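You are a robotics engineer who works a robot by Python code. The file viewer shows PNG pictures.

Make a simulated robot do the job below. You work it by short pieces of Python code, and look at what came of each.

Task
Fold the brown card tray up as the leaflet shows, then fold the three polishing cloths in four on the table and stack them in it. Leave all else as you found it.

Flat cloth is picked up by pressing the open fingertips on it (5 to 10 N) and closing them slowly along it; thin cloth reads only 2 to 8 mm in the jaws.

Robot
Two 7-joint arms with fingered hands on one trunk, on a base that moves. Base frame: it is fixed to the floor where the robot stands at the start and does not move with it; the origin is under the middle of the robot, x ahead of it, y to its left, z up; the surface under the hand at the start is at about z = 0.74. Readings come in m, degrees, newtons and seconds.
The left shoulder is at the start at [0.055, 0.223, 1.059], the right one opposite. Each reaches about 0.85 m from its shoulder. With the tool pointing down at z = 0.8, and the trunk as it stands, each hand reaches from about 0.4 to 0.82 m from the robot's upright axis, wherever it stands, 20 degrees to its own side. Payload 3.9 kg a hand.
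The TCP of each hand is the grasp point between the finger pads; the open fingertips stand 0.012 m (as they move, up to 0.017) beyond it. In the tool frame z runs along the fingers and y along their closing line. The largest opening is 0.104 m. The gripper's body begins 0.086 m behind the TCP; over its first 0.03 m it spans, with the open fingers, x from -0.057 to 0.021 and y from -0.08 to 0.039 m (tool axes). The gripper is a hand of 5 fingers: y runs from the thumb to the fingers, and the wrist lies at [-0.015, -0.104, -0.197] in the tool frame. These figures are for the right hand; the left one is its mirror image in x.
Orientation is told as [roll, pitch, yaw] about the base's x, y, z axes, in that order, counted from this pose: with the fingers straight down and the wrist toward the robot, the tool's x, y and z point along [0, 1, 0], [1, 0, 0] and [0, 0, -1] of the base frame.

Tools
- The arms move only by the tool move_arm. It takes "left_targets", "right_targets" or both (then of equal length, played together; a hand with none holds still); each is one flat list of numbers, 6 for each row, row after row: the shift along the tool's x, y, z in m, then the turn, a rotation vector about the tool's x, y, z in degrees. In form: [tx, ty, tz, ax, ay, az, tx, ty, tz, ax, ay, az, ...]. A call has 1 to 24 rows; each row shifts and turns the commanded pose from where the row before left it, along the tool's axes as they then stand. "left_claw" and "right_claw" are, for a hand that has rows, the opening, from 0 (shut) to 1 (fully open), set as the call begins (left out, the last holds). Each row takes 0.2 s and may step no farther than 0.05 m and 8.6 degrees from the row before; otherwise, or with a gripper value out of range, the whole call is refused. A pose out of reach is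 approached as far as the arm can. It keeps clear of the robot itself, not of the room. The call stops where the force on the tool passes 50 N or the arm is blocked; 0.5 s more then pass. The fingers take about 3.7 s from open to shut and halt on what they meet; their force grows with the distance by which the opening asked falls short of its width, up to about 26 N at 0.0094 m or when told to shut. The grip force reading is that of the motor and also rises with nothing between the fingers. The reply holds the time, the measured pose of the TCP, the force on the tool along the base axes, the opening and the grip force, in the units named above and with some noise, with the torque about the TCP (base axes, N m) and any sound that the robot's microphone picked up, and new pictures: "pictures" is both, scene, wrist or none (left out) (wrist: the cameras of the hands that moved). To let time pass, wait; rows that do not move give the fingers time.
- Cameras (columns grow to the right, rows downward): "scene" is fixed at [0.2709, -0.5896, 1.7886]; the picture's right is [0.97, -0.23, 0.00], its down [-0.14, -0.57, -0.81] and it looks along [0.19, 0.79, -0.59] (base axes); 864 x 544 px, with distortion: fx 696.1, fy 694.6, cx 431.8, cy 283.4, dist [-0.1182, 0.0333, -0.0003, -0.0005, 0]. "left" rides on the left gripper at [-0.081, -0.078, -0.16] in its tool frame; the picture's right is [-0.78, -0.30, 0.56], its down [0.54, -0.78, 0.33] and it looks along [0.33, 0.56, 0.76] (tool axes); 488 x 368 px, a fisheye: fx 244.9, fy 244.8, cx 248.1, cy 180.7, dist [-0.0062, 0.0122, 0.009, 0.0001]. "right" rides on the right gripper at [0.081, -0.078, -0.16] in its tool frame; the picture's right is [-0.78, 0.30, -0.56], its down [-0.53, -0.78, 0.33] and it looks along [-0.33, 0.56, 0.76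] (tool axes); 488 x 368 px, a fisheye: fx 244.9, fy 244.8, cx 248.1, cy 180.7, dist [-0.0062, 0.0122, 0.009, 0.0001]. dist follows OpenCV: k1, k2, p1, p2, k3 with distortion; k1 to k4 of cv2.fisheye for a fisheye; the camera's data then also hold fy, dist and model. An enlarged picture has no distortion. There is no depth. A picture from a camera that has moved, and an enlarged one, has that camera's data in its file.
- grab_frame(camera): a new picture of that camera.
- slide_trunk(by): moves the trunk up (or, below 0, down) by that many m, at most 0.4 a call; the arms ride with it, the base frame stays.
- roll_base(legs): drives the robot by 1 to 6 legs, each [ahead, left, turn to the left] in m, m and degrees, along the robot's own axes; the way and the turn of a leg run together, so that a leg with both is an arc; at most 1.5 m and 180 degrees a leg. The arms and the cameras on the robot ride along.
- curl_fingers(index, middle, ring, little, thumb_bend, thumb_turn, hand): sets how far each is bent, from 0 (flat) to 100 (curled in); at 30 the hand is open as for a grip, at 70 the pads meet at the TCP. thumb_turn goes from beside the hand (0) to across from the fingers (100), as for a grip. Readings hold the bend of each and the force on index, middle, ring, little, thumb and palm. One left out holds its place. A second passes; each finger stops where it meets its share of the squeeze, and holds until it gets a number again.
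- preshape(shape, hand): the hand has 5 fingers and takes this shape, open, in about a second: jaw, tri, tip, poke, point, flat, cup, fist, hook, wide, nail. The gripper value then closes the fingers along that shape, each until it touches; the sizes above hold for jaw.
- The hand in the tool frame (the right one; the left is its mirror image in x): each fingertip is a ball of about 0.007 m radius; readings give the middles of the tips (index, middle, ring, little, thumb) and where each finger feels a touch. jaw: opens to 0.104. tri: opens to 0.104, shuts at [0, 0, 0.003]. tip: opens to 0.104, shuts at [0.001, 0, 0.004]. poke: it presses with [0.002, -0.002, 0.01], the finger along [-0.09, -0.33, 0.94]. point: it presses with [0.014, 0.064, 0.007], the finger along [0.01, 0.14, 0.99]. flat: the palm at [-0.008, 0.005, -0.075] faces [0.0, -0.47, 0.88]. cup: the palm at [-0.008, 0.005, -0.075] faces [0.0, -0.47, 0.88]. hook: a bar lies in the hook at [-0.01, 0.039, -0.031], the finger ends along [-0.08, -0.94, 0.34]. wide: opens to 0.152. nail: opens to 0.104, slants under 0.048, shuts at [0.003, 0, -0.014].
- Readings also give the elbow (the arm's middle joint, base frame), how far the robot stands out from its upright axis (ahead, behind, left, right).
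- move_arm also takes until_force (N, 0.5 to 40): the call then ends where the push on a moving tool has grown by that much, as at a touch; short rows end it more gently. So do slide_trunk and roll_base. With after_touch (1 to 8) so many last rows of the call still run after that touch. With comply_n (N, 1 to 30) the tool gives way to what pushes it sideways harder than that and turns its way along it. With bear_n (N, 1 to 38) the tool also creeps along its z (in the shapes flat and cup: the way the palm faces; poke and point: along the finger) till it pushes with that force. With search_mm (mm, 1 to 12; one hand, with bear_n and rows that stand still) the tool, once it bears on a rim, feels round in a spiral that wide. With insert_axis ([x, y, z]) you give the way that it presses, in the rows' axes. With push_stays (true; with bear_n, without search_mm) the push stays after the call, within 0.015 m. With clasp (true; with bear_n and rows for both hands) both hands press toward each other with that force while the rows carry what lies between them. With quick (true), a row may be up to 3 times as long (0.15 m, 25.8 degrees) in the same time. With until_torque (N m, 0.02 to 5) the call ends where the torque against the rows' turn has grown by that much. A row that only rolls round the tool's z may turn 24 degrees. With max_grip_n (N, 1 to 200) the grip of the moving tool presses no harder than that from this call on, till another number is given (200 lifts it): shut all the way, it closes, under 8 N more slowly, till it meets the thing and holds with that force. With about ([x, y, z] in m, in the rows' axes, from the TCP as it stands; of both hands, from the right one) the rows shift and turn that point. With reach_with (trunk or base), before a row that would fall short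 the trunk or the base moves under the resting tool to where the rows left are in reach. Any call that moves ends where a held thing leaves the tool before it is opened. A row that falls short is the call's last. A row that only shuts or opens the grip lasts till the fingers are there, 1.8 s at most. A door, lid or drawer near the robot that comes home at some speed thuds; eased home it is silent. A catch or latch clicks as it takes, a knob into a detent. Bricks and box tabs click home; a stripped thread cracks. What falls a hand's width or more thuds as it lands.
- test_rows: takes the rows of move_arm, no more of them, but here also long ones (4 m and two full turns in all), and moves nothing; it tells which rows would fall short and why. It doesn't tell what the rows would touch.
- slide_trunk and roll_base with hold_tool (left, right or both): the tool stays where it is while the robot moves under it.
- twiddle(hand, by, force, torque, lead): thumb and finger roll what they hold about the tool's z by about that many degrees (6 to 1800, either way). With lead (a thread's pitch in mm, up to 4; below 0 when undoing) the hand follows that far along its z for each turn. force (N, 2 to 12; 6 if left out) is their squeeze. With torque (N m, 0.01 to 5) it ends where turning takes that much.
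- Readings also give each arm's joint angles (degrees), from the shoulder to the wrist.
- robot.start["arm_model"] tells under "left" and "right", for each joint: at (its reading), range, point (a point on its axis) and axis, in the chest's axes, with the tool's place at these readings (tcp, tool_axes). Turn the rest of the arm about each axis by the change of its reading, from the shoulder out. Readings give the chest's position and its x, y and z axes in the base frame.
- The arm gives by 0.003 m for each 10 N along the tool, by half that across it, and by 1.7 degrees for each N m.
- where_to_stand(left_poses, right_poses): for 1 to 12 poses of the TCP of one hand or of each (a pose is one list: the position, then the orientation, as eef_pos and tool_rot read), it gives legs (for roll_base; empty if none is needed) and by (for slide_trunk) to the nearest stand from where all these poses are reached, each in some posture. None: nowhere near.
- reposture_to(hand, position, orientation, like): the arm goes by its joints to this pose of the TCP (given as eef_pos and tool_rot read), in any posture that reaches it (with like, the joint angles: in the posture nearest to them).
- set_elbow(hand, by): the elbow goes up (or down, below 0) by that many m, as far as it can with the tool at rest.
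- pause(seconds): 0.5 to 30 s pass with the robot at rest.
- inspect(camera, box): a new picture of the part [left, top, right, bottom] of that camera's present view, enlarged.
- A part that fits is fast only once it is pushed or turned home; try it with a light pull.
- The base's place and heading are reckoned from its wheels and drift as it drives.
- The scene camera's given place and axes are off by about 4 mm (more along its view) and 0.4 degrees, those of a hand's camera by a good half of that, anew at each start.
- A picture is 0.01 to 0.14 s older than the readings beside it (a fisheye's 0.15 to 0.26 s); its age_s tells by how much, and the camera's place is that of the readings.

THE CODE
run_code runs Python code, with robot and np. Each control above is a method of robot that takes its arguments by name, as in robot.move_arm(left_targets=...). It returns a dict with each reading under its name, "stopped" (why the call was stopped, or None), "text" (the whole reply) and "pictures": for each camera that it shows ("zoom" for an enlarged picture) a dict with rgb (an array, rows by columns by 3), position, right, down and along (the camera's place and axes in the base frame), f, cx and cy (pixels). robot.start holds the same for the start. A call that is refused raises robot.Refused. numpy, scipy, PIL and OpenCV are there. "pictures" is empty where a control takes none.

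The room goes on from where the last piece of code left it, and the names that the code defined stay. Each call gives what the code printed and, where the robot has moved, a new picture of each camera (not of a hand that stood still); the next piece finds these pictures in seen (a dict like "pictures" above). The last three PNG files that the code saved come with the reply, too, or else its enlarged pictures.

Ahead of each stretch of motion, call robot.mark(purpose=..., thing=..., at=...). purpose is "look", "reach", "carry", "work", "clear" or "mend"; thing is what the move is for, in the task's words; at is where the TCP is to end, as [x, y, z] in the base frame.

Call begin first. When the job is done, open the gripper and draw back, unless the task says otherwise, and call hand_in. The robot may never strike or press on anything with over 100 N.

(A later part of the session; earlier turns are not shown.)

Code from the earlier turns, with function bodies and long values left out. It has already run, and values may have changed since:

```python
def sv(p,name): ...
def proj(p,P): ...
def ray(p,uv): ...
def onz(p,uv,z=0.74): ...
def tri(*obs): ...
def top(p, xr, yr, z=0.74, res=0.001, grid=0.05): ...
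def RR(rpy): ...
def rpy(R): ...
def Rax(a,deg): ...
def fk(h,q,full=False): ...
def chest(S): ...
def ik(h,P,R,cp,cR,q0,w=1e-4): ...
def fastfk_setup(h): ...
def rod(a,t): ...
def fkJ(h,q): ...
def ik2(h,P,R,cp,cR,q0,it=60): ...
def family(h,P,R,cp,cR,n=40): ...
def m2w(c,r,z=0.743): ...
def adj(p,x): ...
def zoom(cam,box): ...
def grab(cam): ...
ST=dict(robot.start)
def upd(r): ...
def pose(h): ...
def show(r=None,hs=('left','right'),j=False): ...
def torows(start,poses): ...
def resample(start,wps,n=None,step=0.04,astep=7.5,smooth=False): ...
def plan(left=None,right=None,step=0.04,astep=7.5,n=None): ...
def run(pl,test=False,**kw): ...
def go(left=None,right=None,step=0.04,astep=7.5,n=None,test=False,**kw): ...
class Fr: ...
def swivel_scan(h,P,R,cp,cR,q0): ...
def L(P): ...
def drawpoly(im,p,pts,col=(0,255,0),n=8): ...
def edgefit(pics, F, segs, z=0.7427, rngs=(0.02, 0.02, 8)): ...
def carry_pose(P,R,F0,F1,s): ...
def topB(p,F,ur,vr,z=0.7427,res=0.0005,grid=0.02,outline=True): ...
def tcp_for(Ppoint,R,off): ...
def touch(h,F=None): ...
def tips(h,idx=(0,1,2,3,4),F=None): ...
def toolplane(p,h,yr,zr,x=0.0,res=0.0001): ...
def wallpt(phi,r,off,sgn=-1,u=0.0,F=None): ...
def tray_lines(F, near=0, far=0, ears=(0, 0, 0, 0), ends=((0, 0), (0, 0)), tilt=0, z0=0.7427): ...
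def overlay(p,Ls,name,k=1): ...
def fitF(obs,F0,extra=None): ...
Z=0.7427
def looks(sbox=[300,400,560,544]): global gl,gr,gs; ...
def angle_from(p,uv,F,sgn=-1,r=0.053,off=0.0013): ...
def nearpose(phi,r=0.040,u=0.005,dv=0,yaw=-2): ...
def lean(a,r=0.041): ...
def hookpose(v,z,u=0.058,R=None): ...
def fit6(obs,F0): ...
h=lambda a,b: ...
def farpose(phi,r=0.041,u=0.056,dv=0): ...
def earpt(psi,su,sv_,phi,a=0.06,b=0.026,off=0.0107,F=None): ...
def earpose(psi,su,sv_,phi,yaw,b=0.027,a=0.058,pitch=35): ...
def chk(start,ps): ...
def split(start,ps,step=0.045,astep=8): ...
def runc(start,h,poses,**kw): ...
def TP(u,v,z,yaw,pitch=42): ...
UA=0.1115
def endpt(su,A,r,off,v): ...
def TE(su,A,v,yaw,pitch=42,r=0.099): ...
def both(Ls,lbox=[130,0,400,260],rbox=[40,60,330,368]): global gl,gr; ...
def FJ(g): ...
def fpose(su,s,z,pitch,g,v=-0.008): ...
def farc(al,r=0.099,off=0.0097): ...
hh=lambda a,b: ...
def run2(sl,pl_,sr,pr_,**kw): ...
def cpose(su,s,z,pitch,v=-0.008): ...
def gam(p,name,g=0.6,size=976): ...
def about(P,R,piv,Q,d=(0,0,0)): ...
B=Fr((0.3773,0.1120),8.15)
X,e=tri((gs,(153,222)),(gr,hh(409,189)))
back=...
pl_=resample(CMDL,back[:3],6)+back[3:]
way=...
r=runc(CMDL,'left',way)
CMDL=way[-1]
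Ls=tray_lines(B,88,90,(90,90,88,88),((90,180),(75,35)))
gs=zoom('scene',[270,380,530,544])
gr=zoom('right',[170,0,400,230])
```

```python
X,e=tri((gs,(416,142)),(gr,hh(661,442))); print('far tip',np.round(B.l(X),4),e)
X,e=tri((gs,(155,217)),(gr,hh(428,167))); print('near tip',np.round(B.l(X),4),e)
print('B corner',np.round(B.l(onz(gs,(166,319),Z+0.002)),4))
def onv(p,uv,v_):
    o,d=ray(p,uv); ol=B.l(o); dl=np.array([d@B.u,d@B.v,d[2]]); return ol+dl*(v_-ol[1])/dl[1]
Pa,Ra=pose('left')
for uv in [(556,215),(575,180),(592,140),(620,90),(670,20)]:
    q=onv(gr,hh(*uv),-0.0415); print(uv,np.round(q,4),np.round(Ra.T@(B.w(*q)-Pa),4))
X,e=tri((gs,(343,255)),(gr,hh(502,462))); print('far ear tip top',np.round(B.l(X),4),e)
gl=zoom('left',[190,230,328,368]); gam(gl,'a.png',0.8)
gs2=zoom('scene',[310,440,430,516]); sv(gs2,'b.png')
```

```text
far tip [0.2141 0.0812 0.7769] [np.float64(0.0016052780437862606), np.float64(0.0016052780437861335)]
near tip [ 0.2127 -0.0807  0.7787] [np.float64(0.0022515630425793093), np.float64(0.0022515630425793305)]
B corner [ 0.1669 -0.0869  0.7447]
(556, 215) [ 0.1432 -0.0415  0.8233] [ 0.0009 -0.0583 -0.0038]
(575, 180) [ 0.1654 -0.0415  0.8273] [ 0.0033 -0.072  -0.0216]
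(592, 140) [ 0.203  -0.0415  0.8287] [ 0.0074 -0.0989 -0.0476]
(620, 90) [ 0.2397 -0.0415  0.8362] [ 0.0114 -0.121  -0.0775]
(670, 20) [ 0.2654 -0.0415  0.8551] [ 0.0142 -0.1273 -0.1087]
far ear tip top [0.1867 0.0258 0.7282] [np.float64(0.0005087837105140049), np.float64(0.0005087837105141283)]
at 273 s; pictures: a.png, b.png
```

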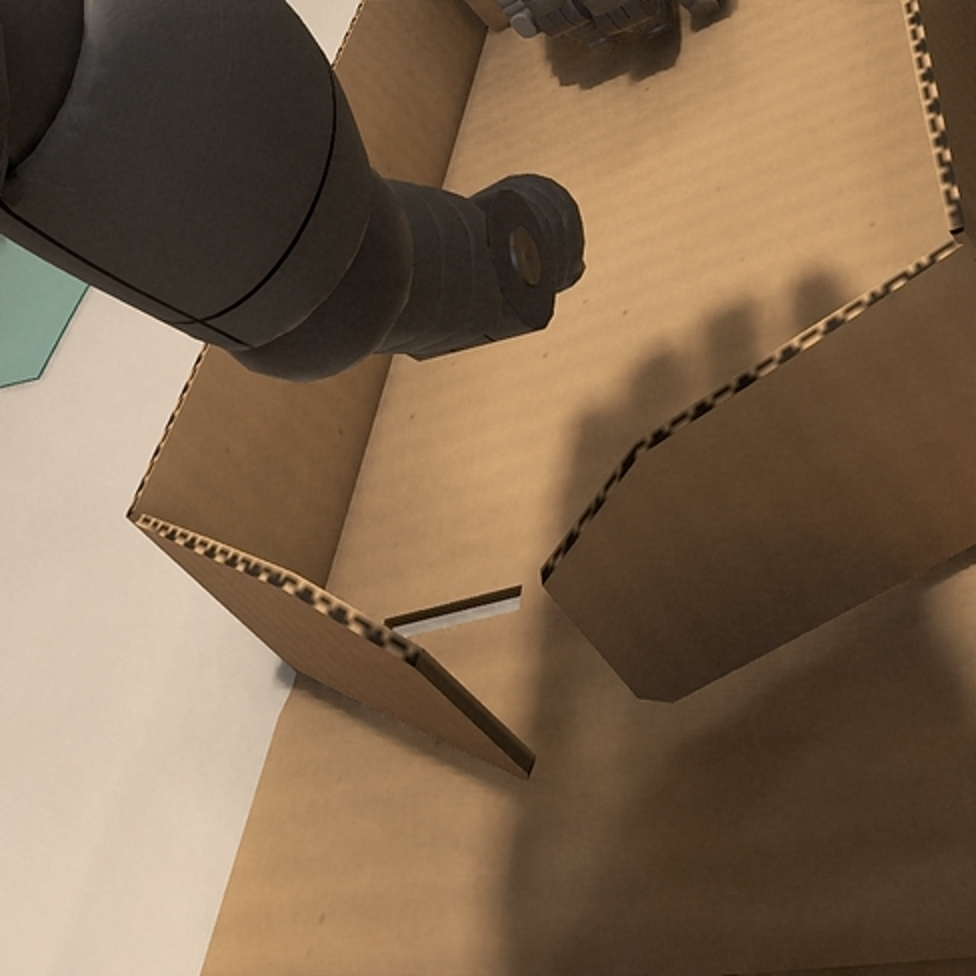

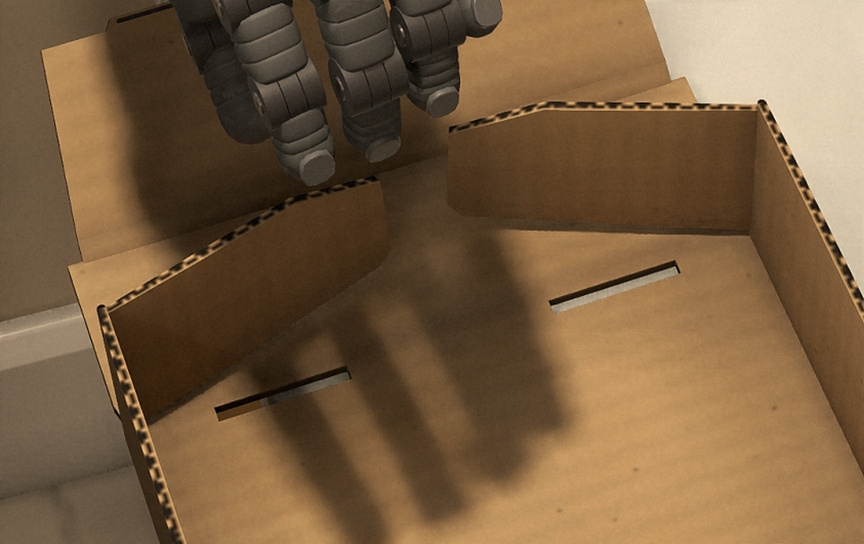

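```python
print('ear tips',np.round(B.l(onz(gs2,(449,129),Z+0.035)),4),np.round(B.l(onz(gs2,(377,179),Z+0.037)),4))
def lp(u_,z_,pitch,v_=-0.06,yaw=-88): return B.w(u_,v_,Z+z_),B.R(yaw,pitch)
way=[lp(0.175,0.105,46,-0.05),lp(0.218,0.085,50),lp(0.236,0.051,52)]
pl_=resample(CMDL,way,7)+[lp(0.222,0.0403,52),lp(0.209,0.030,52),lp(0.2025,0.0252,52)]
print(robot.test_rows(left_targets=torows(CMDL,pl_))['text'])
def chain(A_,th,rC=0.033):
    d=lambda a:np.array([np.cos(np.radians(a)),np.sin(np.radians(a))])
    return np.array([UA,-0.0005])+0.054*d(A_)+0.008*d(A_+th/2)+rC*d(A_+th)
print(chain(2,36))
up=[lp(*(chain(A_,th,0.0355)),90-A_-th) for A_,th in ((10,36),(25,34),(40,30),(55,26),(70,22),(78,18))]
print(robot.test_rows(left_targets=torows(CMDL,pl_+up))['text'])
```

```text
ear tips [0.1469 0.0151 0.7777] [ 0.1365 -0.0081  0.7797]
every row is in reach
left fingertips at the last pose, as now bent (base frame): [[0.288, 0.276, 0.795], [0.305, 0.279, 0.795], [0.321, 0.285, 0.799], [0.335, 0.295, 0.808], [0.286, 0.325, 0.735]]
[0.199  0.0244]
every row is in reach
left fingertips at the last pose, as now bent (base frame): [[0.302, 0.183, 0.83], [0.319, 0.186, 0.83], [0.336, 0.187, 0.834], [0.351, 0.187, 0.845], [0.294, 0.26, 0.839]]
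at 273 s; pictures: scene
```

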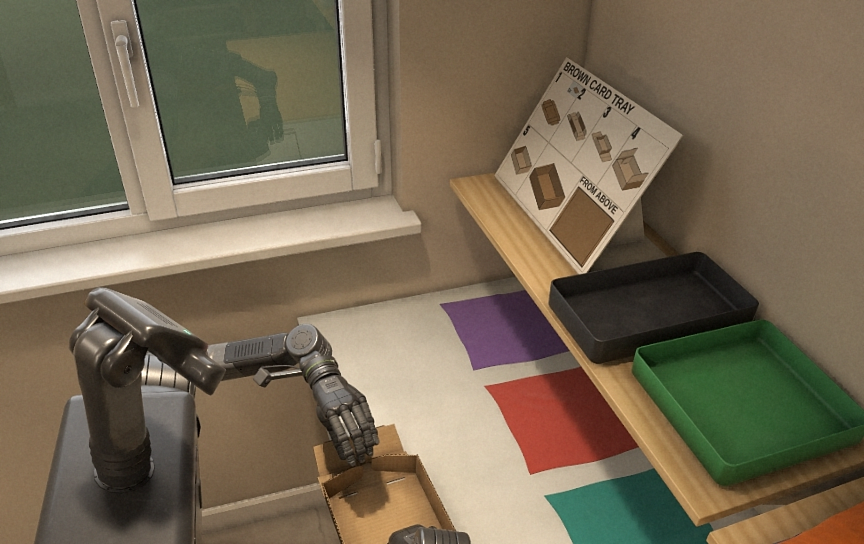

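```python
pl_[-1]=lp(0.2015,0.0255,52)
robot.mark(purpose='mend',thing='left end flap of the card tray',at=list(pl_[-1][0]))
r=runc(CMDL,'left',pl_,left_claw=0.3); CMDL=pl_[-1]; show(r); touch('left')
r=upd(robot.move_arm(left_targets=[0]*6*3,left_claw=0.0,max_grip_n=18)); show(r); touch('left'); tips('left',(0,1,2,4))
Ls=tray_lines(B,88,90,(90,90,70,62),((90,180),(2,36)))
gs=zoom('scene',[270,380,530,544]); overlay(gs,Ls,'a.png',1)
gl=zoom('left',[170,110,390,330]); overlay(gl,Ls,'b.png',2)
```

```text
> left joints allow a turn about the tool's z of: [100.0, -90.0]
left t 275.6 [0.2899, 0.3027, 0.7677] [0.6, -52.1, -80.5] F [0.0, -0.1, -0.4] gap 0.0313 ff [0.1, 0.0, 0.0, 0.0, 0.0, 0.0]
right t 275.6 [0.3881, 0.0091, 0.7571] [-0.8, 3.2, 98.0] F [-0.7, -5.2, 19.3] gap 0.0709 ff [0.1, 19.1, 0.0, 0.1, 0.0, 0.0]
  > left joints allow a turn about the tool's z of: [100.0, -90.0]
left t 277.8 [0.2901, 0.3027, 0.7678] [1.0, -52.1, -80.9] F [1.0, -0.1, -0.1] gap 0.0 ff [8.9, 3.4, 3.2, 2.2, 17.6, 0.0]
right t 277.8 [0.3878, 0.009, 0.7571] [-0.8, 3.2, 98.1] F [-1.3, -5.4, 19.3] gap 0.0709 ff [0.0, 19.1, 0.1, 0.1, 0.0, 0.0]
  touch left 0 [-0.0066, -0.0004, 0.0039] [ 0.1981 -0.0658  0.765 ]
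  touch left 1 [0.0103, -0.0003, 0.0045] [ 0.1981 -0.0489  0.7649]
  touch left 2 [0.0273, 0.0008, 0.0013] [ 0.2004 -0.032   0.7679]
  touch left 3 [0.0431, -0.0014, -0.0119] [ 0.2127 -0.0166  0.7745]
  touch left 4 [-0.0014, -0.0032, 0.0018] [ 0.2016 -0.0607  0.7642]
  tip left 0 [-0.0068, 0.0047, 0.0041] [ 0.1948 -0.0659  0.7689]
  tip left 1 [0.0111, 0.0046, 0.0026] [ 0.1966 -0.0481  0.77  ]
  tip left 2 [0.0265, 0.0052, -0.0005] [ 0.1991 -0.0328  0.7725]
  tip left 4 [-0.0003, -0.0076, 0.0027] [ 0.2037 -0.0596  0.7601]
at 278 s; pictures: scene, left, a.png, b.png
```

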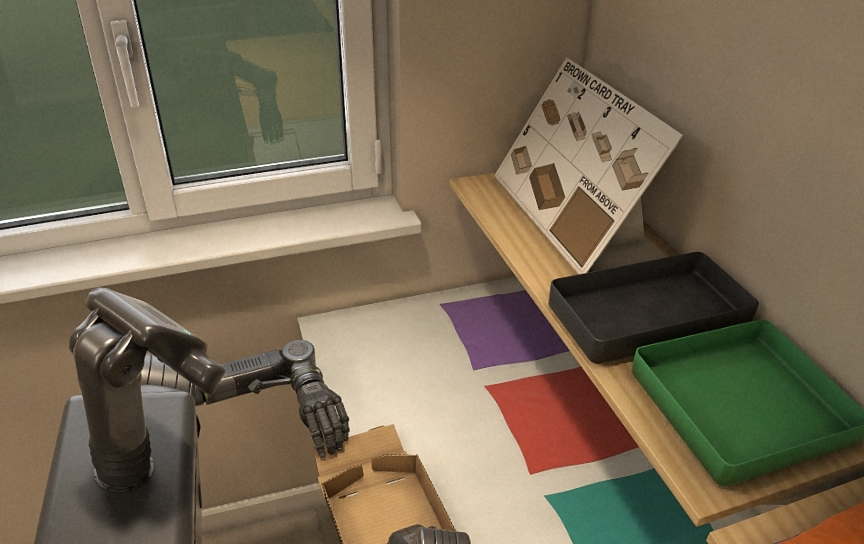

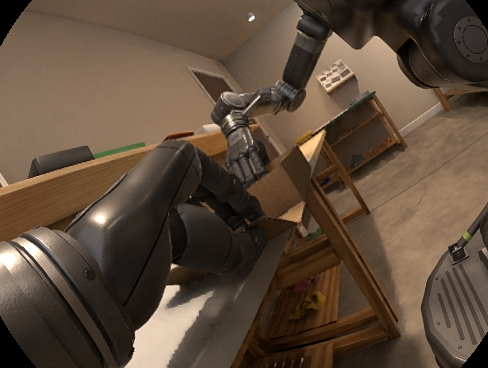

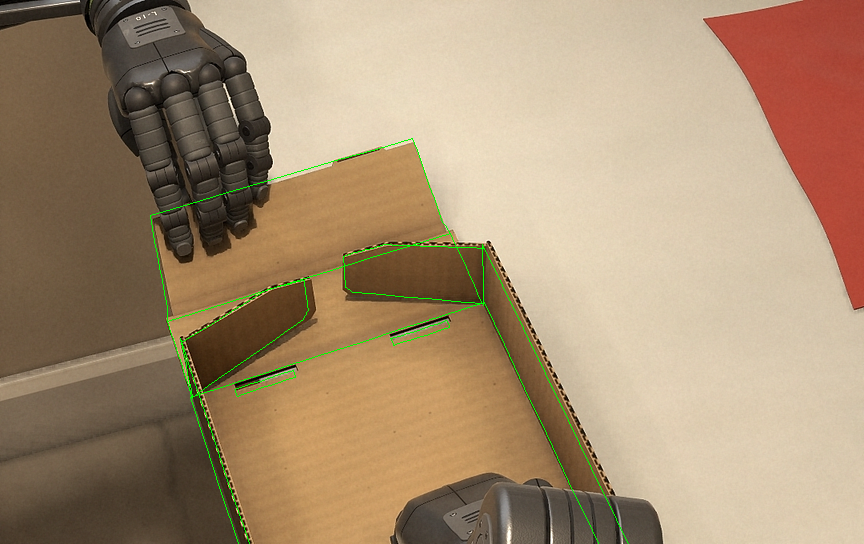

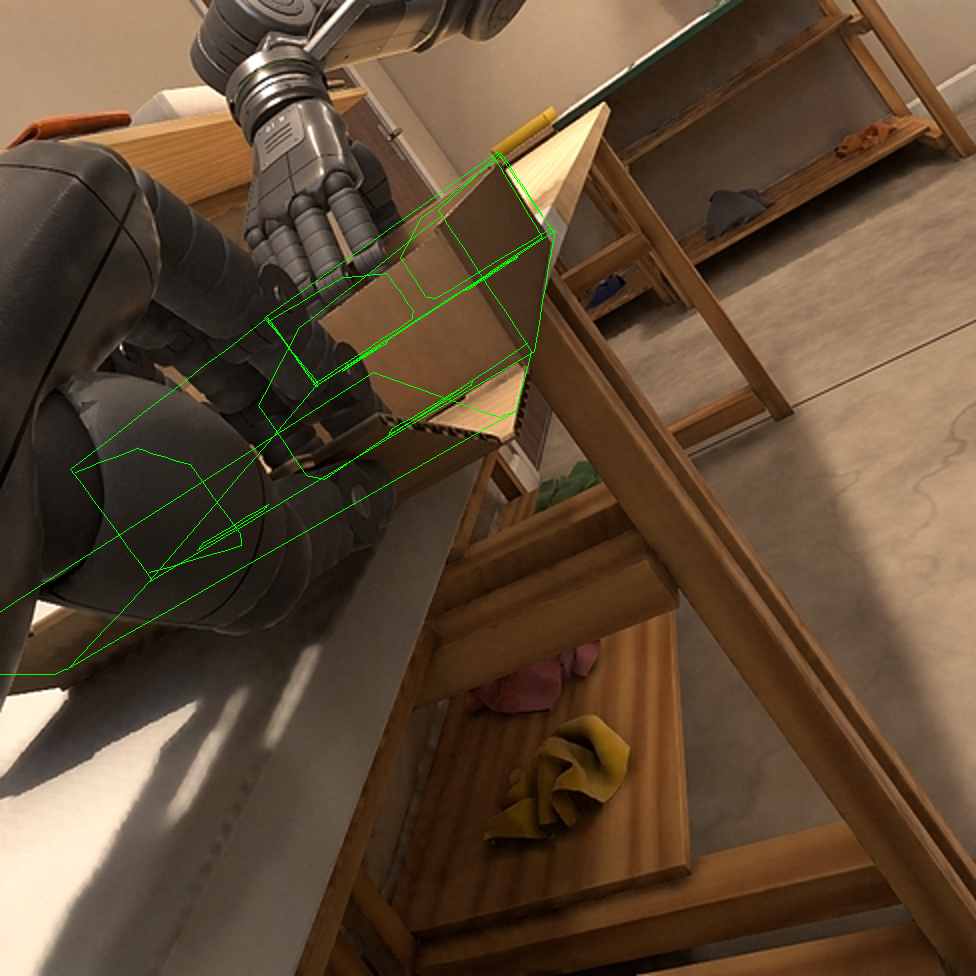

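```python
Pr,Rr=pose('right'); st=(Pr+[0,0,-0.009],Rr)
def rp(uf,z_,v_=-0.014,pitch=-2): return fpose(-1,UA+uf,z_,pitch,1.0,v_)
print(np.round(B.l(rp(0.157,0.02)[0]),4))
way=[(Pr+[0,0,0.03],Rr),(Pr+B.u*0.012+[0,0,0.058],Rr),rp(0.11,0.074),rp(0.15,0.07),rp(0.158,0.056)]
pr_=resample(st,way,9)
print(robot.test_rows(right_targets=torows(st,pr_+[rp(0.158,0.02),rp(0.0835,0.012)]))['text'])
robot.mark(purpose='reach',thing='left ears of the card tray',at=list(pr_[-1][0]))
r=runc(st,'right',pr_,right_claw=1.0); show(r); tips('right')
gs=zoom('scene',[270,380,530,544]); overlay(gs,Ls,'a.png',1)
gr=zoom('right',[110,60,370,320]); overlay(gr,Ls,'b.png',2)
```

```text
[ 0.0977 -0.014   0.7688]
every row is in reach
right fingertips at the last pose, as now bent (base frame): [[0.349, 0.176, 0.749], [0.366, 0.178, 0.749], [0.382, 0.181, 0.753], [0.398, 0.185, 0.765], [0.368, 0.089, 0.756]]
  > right joints allow a turn about the tool's z of: [100.0, -60.0]
left t 280.1 [0.291, 0.3032, 0.7675] [0.7, -52.2, -80.7] F [0.0, -0.4, -0.1] gap 0.0 ff [10.3, 3.5, 2.0, 1.9, 17.5, 0.0]
right t 280.1 [0.351, 0.2087, 0.798] [0.8, 4.0, 98.2] F [-0.3, 0.0, 0.5] gap 0.1031 ff [0.0, 0.0, 0.0, 0.0, 0.1, 0.0]
  tip right 0 [0.0057, 0.0543, 0.0041] [ 0.1533 -0.0181  0.7902]
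  tip right 1 [-0.0103, 0.0593, 0.0036] [ 0.1584 -0.0021  0.7901]
  tip right 2 [-0.027, 0.0588, 0.001] [0.158  0.0146 0.7925]
  tip right 3 [-0.0417, 0.054, -0.0177] [0.1546 0.0296 0.8113]
  tip right 4 [0.0002, -0.059, 0.0012] [ 0.0405 -0.0125  0.8009]
at 280 s; pictures: scene, right, a.png, b.png
```

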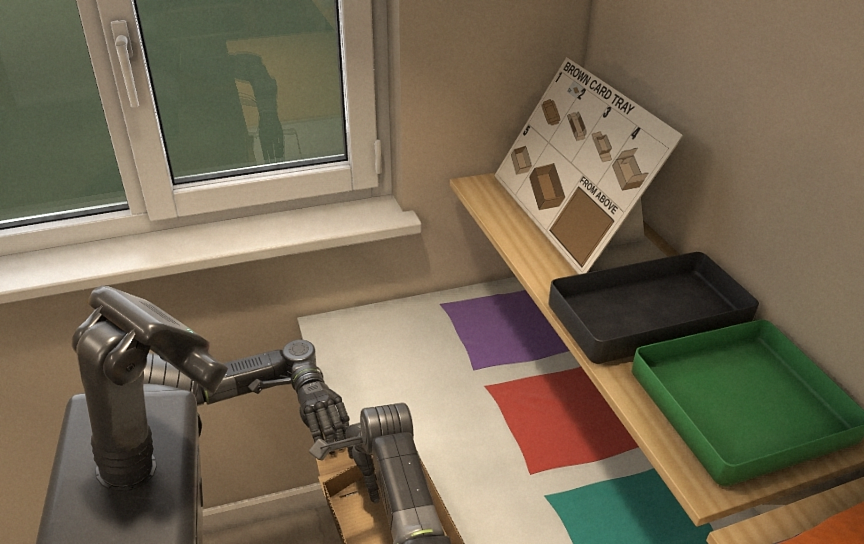

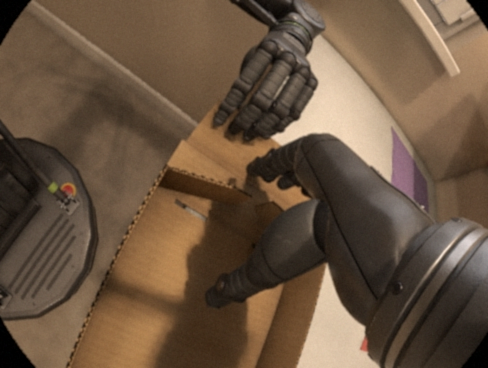

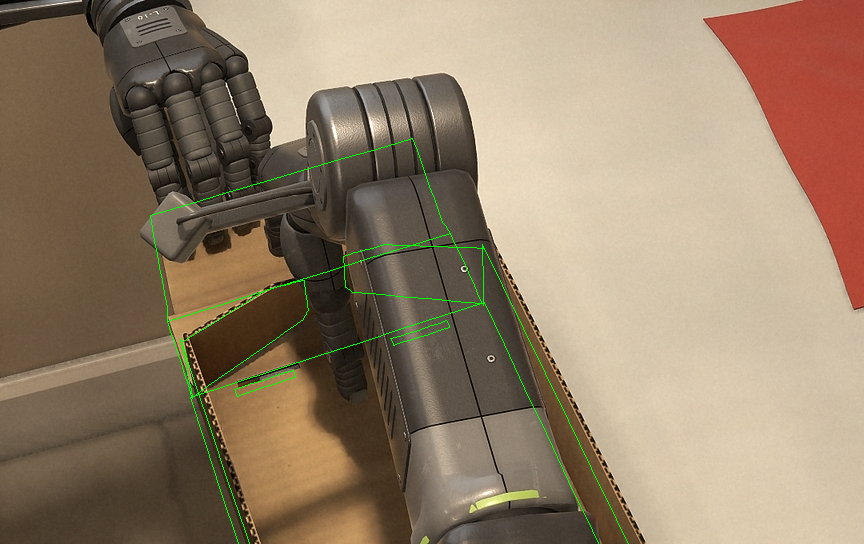

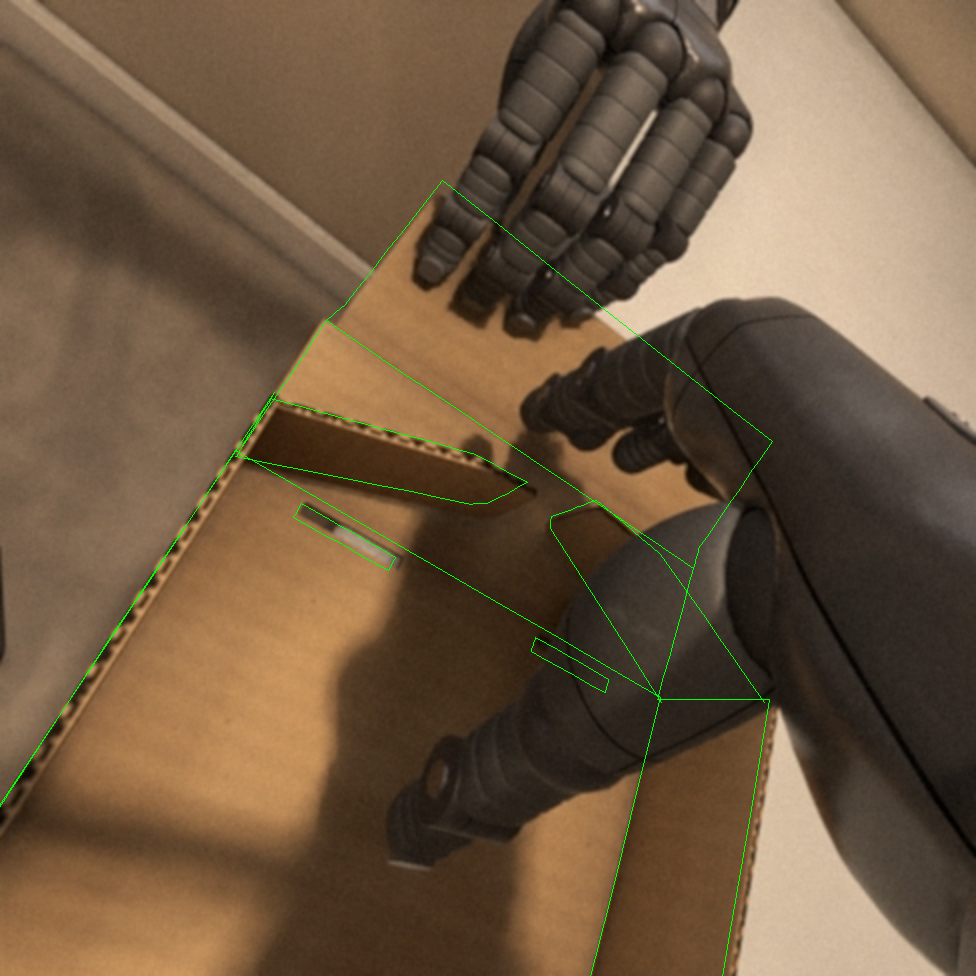

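```python
pr_=[rp(0.158,0.034,-0.014,-3),rp(0.156,0.021,-0.014,-3),rp(0.142,0.018,-0.014,-3),rp(0.125,0.017,-0.014,-3),rp(0.108,0.016,-0.014,-3),rp(0.094,0.014,-0.014,-3),rp(0.086,0.0115,-0.014,-3)]
robot.mark(purpose='work',thing='left ears of the card tray',at=list(pr_[-1][0]))
r=runc(pose('right'),'right',pr_); show(r); touch('right')
r=upd(robot.move_arm(right_targets=[0]*6*5,bear_n=20,push_stays=True)); show(r); touch('right')
Ls=tray_lines(B,88,90,(90,90,112,112),((90,180),(2,36)))
gs=zoom('scene',[270,380,530,544]); overlay(gs,Ls,'a.png',1)
gr=zoom('right',[110,40,390,320]); overlay(gr,Ls,'b.png',2)
```

```text
> right joints allow a turn about the tool's z of: [140.0, -110.0]
left t 282.0 [0.291, 0.3033, 0.7671] [0.7, -52.2, -80.6] F [0.0, -0.5, -0.2] gap 0.0 ff [10.2, 3.7, 2.1, 2.1, 17.4, 0.0]
right t 282.0 [0.3592, 0.1365, 0.7611] [-0.3, 2.9, 98.2] F [-0.4, 0.5, 0.4] gap 0.104 ff [0.4, 0.1, 0.0, 0.3, 0.0, 0.1]
  touch right 3 [-0.0469, 0.0481, -0.027] [0.0763 0.0323 0.7859]
  > right joints allow a turn about the tool's z of: [150.0, -110.0]
left t 283.6 [0.2902, 0.303, 0.7673] [0.9, -52.1, -80.8] F [0.9, -0.2, -0.5] gap 0.0 ff [9.7, 2.5, 2.3, 2.8, 17.3, 0.0]
right t 283.6 [0.3596, 0.1378, 0.7547] [-0.8, 0.6, 98.1] F [-0.1, -3.8, 19.5] gap 0.1013 ff [0.4, 18.9, 0.0, 0.3, 0.0, 0.0]
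  touch right 1 [-0.007, 0.0607, 0.0116] [ 0.0886 -0.0066  0.7426]
  touch right 3 [-0.0483, 0.0435, -0.0305] [0.0718 0.034  0.7854]
at 284 s; pictures: scene, right, a.png, b.png
```

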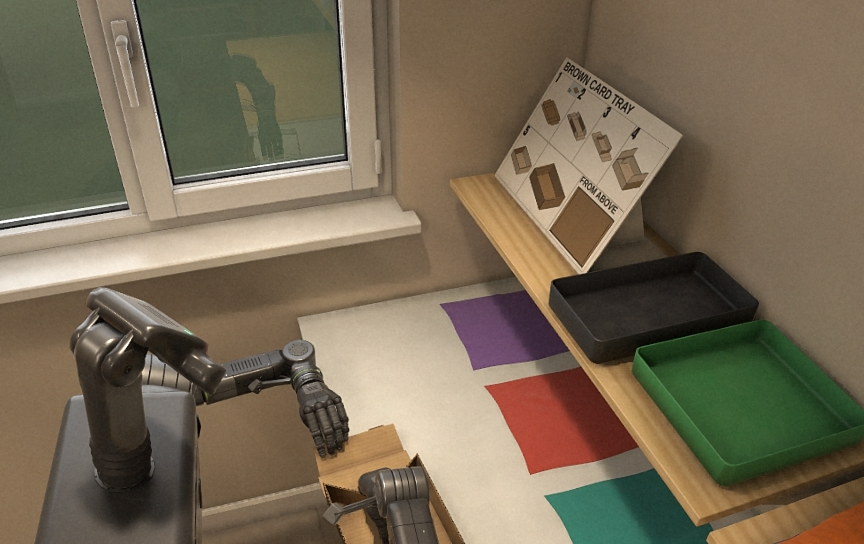

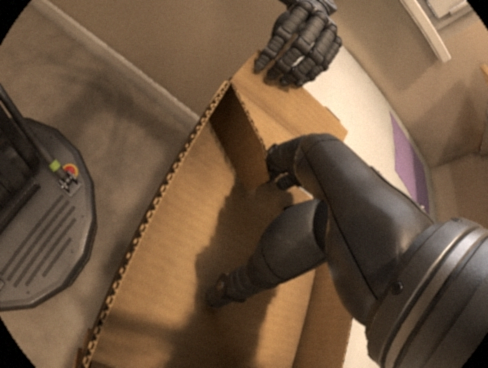

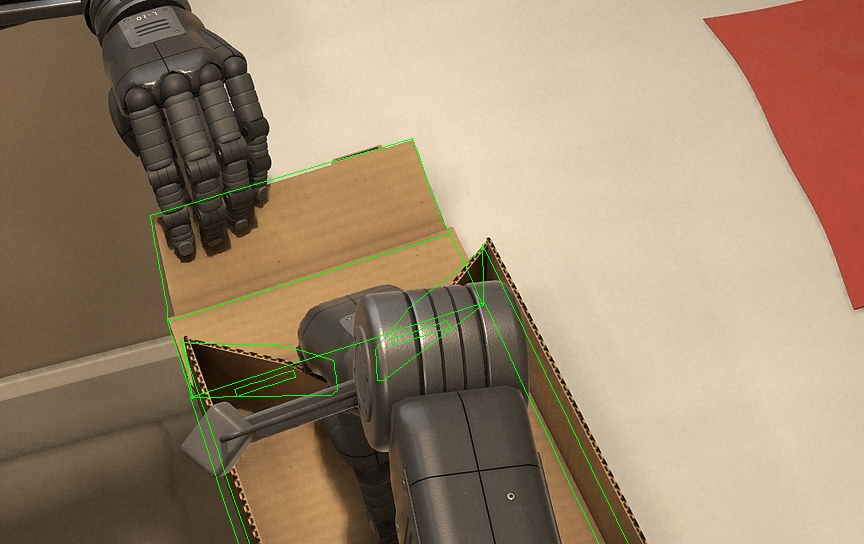

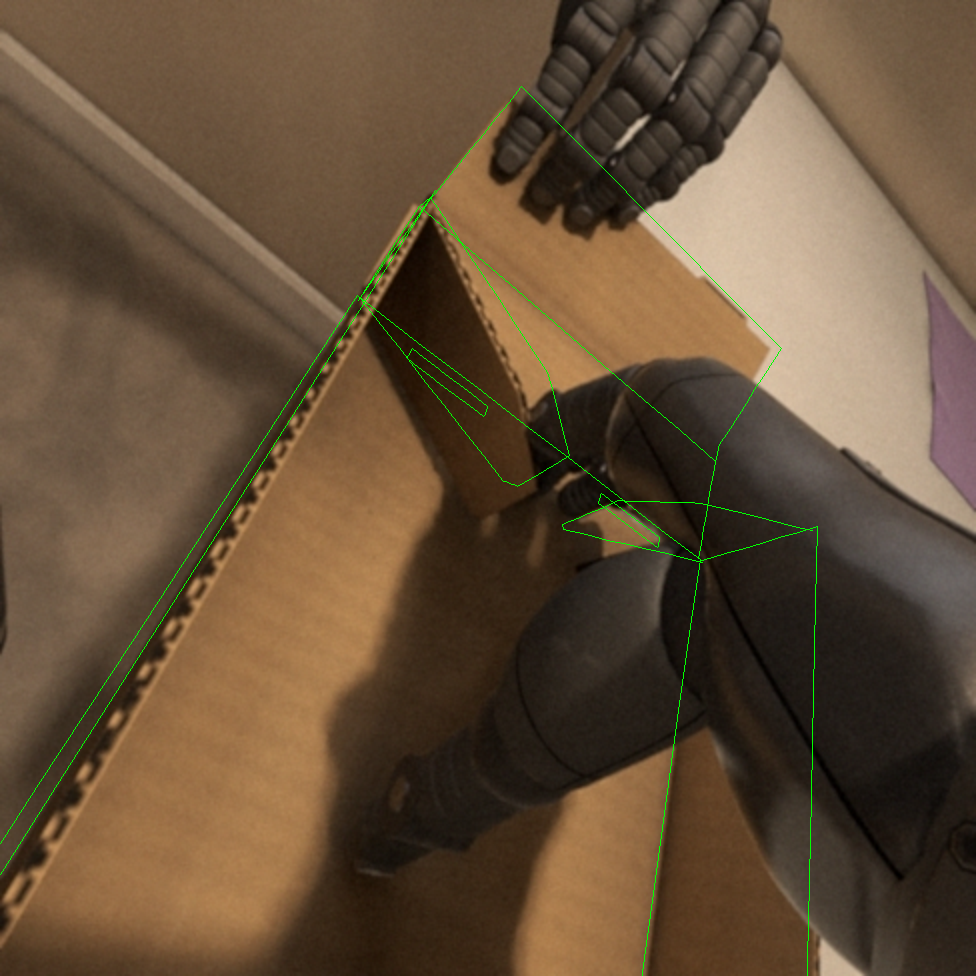

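```python
print(np.round(B.l(pose('left')[0]),4), chain(2,36,0.0355))
As=[10,19,28,37,46,55,63,70,76]
up=[lp(*(chain(A_,35,0.0352)),52-(A_-2)*0.8) for A_ in As]
robot.mark(purpose='work',thing='left end wall of the card tray',at=list(up[-1][0]))
r=runc(CMDL,'left',up); CMDL=up[-1]; show(r); touch('left'); touch('right')
Ls=tray_lines(B,88,90,(90,90,120,120),((90,180),(74,38)))
gs=zoom('scene',[270,380,530,544]); overlay(gs,Ls,'a.png',1)
gr=zoom('right',[140,10,390,260]); overlay(gr,Ls,'b.png',2)
gl=zoom('left',[190,130,428,368]); overlay(gl,Ls,'c.png',2)
```

```text
[ 0.2014 -0.0591  0.7673] [0.201 0.026]
  > left joints allow a turn about the tool's z of: [140.0, -10.0]
left t 286.2 [0.3029, 0.2147, 0.8347] [-0.1, 7.3, -80.0] F [-0.1, 1.8, -1.3] gap 0.0 ff [9.2, 1.2, 1.0, 3.4, 16.6, 0.0]
right t 286.2 [0.3599, 0.1397, 0.7525] [-0.8, 0.4, 98.1] F [0.5, -0.9, 16.8] gap 0.1013 ff [0.7, 16.3, 0.0, 0.3, 0.1, 0.1]
  touch left 0 [-0.0072, 0.0019, 0.0047] [ 0.1107 -0.0663  0.8298]
  touch left 1 [0.0093, -0.001, 0.0021] [ 0.1138 -0.0498  0.8327]
  touch left 2 [0.0266, -0.0019, -0.0008] [ 0.1149 -0.0326  0.8357]
  touch left 3 [0.043, -0.002, -0.0121] [ 0.1141 -0.0161  0.8469]
  touch left 4 [-0.0009, -0.0033, 0.003] [ 0.1158 -0.0601  0.8321]
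  touch right 0 [0.0055, 0.0577, 0.0092] [ 0.0875 -0.0186  0.7428]
  touch right 1 [-0.0083, 0.072, 0.0096] [ 0.1018 -0.0048  0.7425]
  touch right 3 [-0.0491, 0.0449, -0.0293] [0.075  0.0354 0.7822]
at 286 s; pictures: scene, left, a.png, b.png, c.png
```

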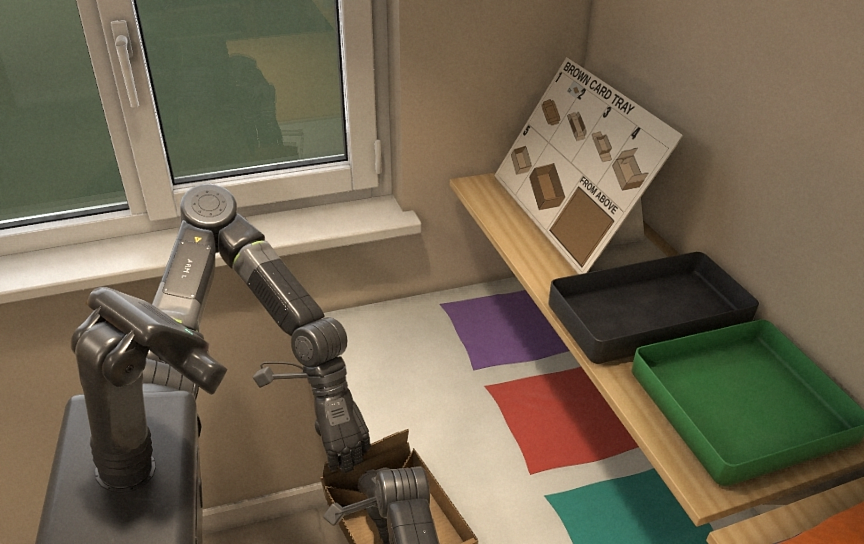

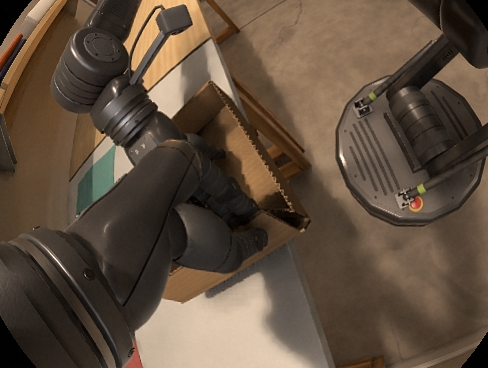

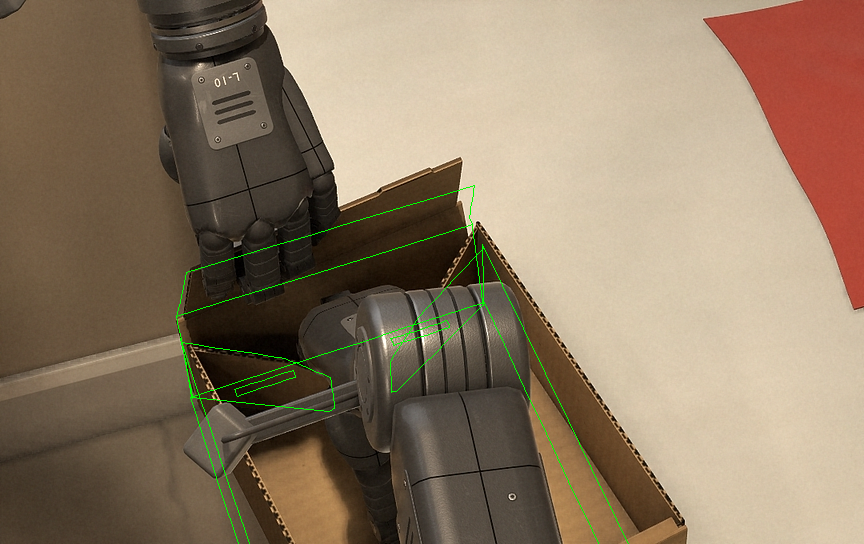

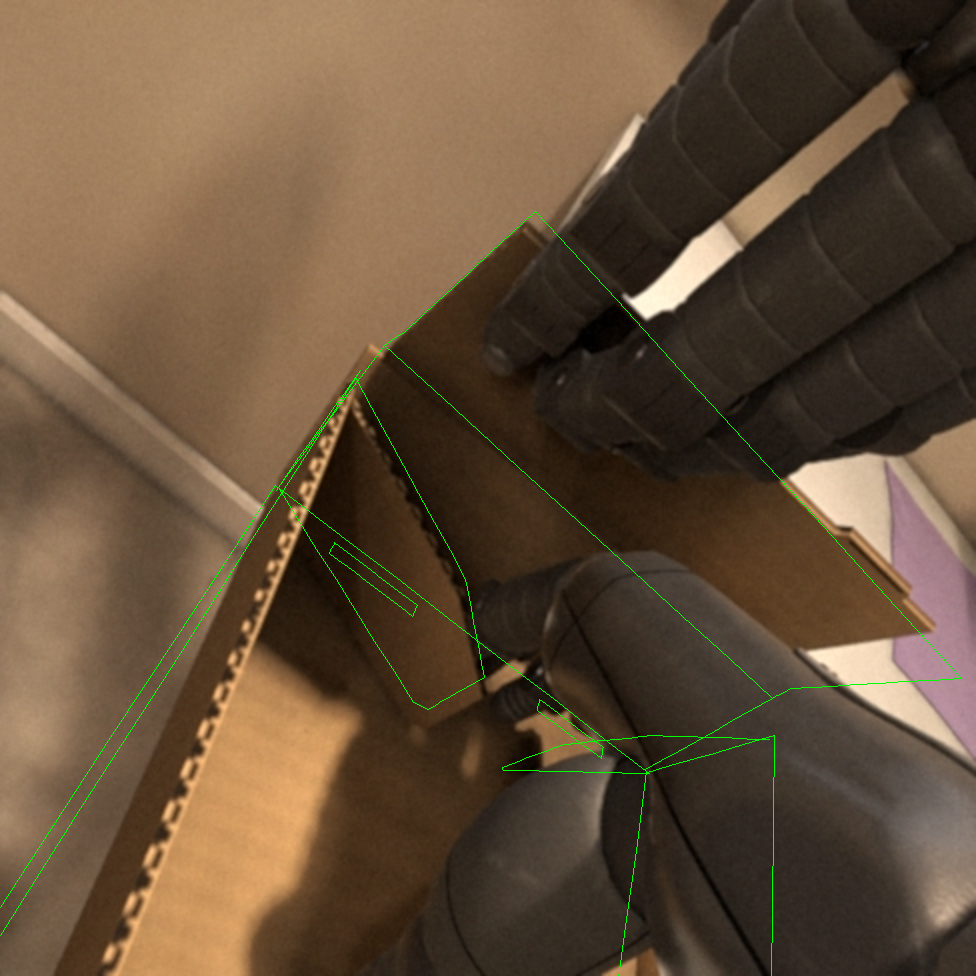

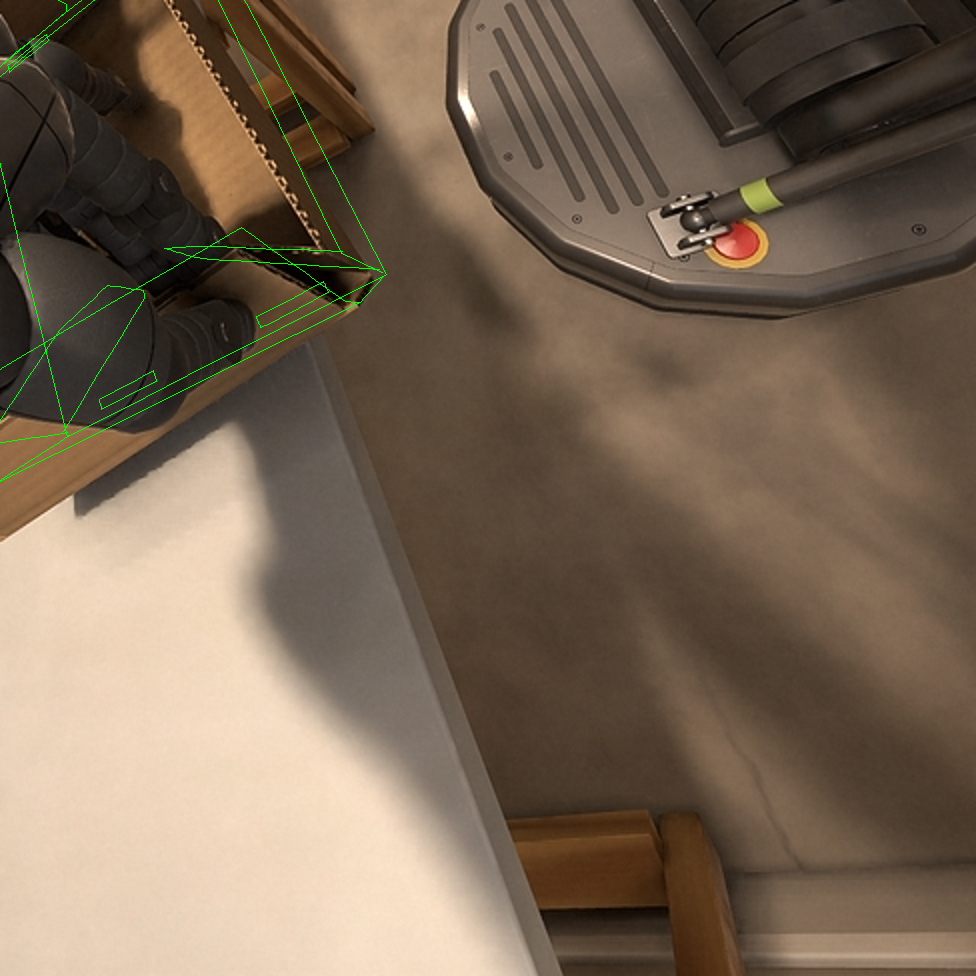

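```python
gs=zoom('scene',[290,410,500,544]); sv(gs,'a.png')
print(ST['left_elbow'],ST['left_joint angles'],ST['right_elbow'],ST['right_joint angles'],ST['right_bend']); tips('right')
gl=zoom('left',[170,60,370,260]); gam(gl,'b.png',0.8)
```

```text
[0.146, 0.517, 1.173] [-22.6, 115.0, 19.2, 138.8, 110.6, -38.0, -31.9] [0.36, -0.264, 0.948] [78.7, 10.7, -87.7, 100.0, 76.3, -55.6, -11.5] [32.0, 25.0, 30.0, 30.0, 29.0, 97.0]
  tip right 0 [0.0062, 0.0582, 0.0017] [ 0.0881 -0.0194  0.7503]
  tip right 1 [-0.0115, 0.068, 0.0016] [ 0.0979 -0.0017  0.7506]
  tip right 2 [-0.027, 0.0588, 0.001] [0.0887 0.0138 0.7515]
  tip right 3 [-0.0438, 0.0561, -0.0198] [0.0861 0.0303 0.7725]
  tip right 4 [-0.0004, -0.0599, 0.0016] [-0.03   -0.0129  0.7513]
at 286 s; pictures: a.png, b.png
```

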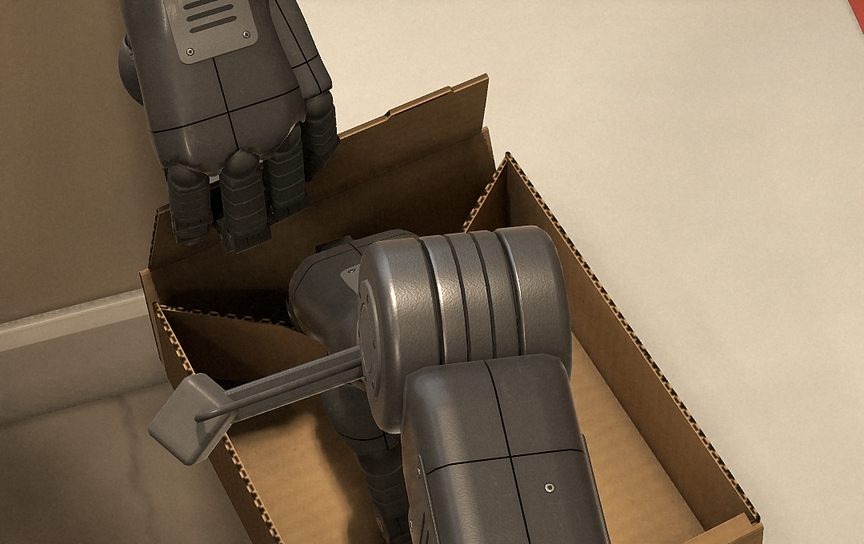

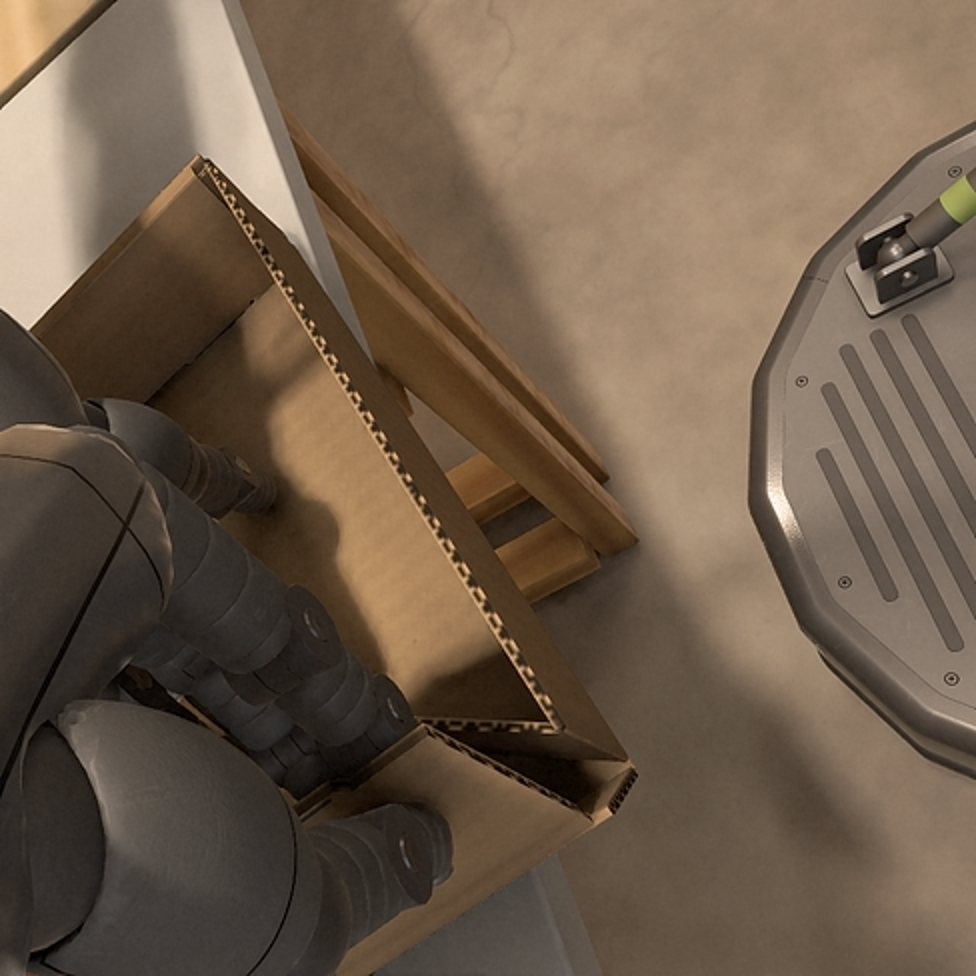

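```python
zt=Z+0.0525
F2=fitF([(gs,(159,305),(0.110,-0.0875,zt)),(gs,(508,154),(0.110,0.0875,zt)),(gs,(757,516),(-0.110,0.0875,zt))],B)
F1=fitF([(gl,hh(205,162),(-0.110,-0.0875,zt)),(gl,hh(558,728),(0.110,-0.0875,zt))],B)
Bp=B; B=Fr(F2.c[:2]+[0,-0.0015],F2.a)
X,e=tri((gs,(141,272)),(gl,hh(612,812))); print('B near',np.round(B.l(X),4),e)
X,e=tri((gs,(158,208)),(gl,hh(425,724))); print('tip near',np.round(B.l(X),4),e)
print('left tcp',np.round(B.l(pose('left')[0]),4)); tips('right')
```

```text
fit [ 0.393   0.1202 15.5207] res mm [0.8 0.6 1.2]
fit [ 0.3926  0.1219 14.752 ] res mm [1.1 0.7]
B near [ 0.134  -0.0856  0.7918] [np.float64(0.0008809298239145143), np.float64(0.0008809298239146044)]
tip near [ 0.1169 -0.0795  0.8495] [np.float64(0.0003622341512916588), np.float64(0.00036223415129171176)]
left tcp [ 0.1166 -0.0611  0.8347]
  tip right 0 [0.0062, 0.0582, 0.0017] [ 0.0876 -0.0249  0.7503]
  tip right 1 [-0.0115, 0.068, 0.0016] [ 0.095  -0.0061  0.7506]
  tip right 2 [-0.027, 0.0588, 0.001] [0.0839 0.0081 0.7515]
  tip right 3 [-0.0438, 0.0561, -0.0198] [0.0793 0.0241 0.7725]
  tip right 4 [-0.0004, -0.0599, 0.0016] [-0.0303 -0.0336  0.7513]
at 286 s; pictures: none, as the robot has not moved
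```

```python
Pa,Ra=pose('left'); Pr,Rr=pose('right')
dn=[lp(*(chain(A_,39,0.0352)),p_,-0.061,-95.5) for A_,p_ in ((62,0),(53,7),(44,14),(36,20),(30,25))]
st=(Pr+[0,0,-0.008],Rr)
pr_=[st]*4+[(Pr+[0,0,-0.002],Rr),(Pr+B.u*0.004+[0,0,0.012],Rr),(Pr+B.u*0.010+[0,0,0.035],Rr),(Pr+B.u*0.004+[0,0,0.058],Rr)]
robot.mark(purpose='clear',thing='left ears of the card tray',at=list(pr_[-1][0]))
r=run2(CMDL if False else (Pa+np.array([0,-0.0005,0.0]),Ra),dn,st,pr_); show(r); touch('left'); tips('right',(0,1,4))
Ls=tray_lines(B,88,90,(90,90,86,86),((90,180),(30,39)))
gs=zoom('scene',[270,380,530,544]); overlay(gs,Ls,'a.png',1)
gr=zoom('right',[110,40,390,320]); overlay(gr,Ls,'b.png',2)
```

```text
> left joints allow a turn about the tool's z of: [150.0, -60.0]
  > right joints allow a turn about the tool's z of: [140.0, -110.0]
left t 288.5 [0.288, 0.2718, 0.8085] [0.5, -25.2, -79.8] F [-0.1, -0.2, 0.0] gap 0.0 ff [11.0, 2.8, 1.0, 1.0, 15.6, 0.0]
right t 288.5 [0.3585, 0.1422, 0.8081] [0.0, 2.7, 98.0] F [0.1, 0.1, 0.4] gap 0.1036 ff [0.0, 0.0, 0.1, 0.0, 0.0, 0.0]
  touch left 0 [-0.0043, 0.0014, 0.0039] [ 0.1731 -0.0647  0.8055]
  touch left 1 [0.0108, -0.0003, 0.0038] [ 0.1733 -0.0495  0.805 ]
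  touch left 2 [0.0263, -0.0024, 0.0008] [ 0.1751 -0.0338  0.807 ]
  touch left 3 [0.0434, -0.0043, -0.0133] [ 0.1813 -0.0162  0.819 ]
  touch left 4 [0.0005, -0.0025, 0.0021] [ 0.177  -0.0596  0.8055]
  tip right 0 [0.0051, 0.0593, 0.0027] [ 0.0912 -0.0243  0.8026]
  tip right 1 [-0.0114, 0.058, 0.0037] [ 0.0877 -0.0081  0.8017]
  tip right 4 [0.0, -0.0597, 0.0014] [-0.0273 -0.0348  0.8095]
at 288 s; pictures: scene, right, left, a.png, b.png
```

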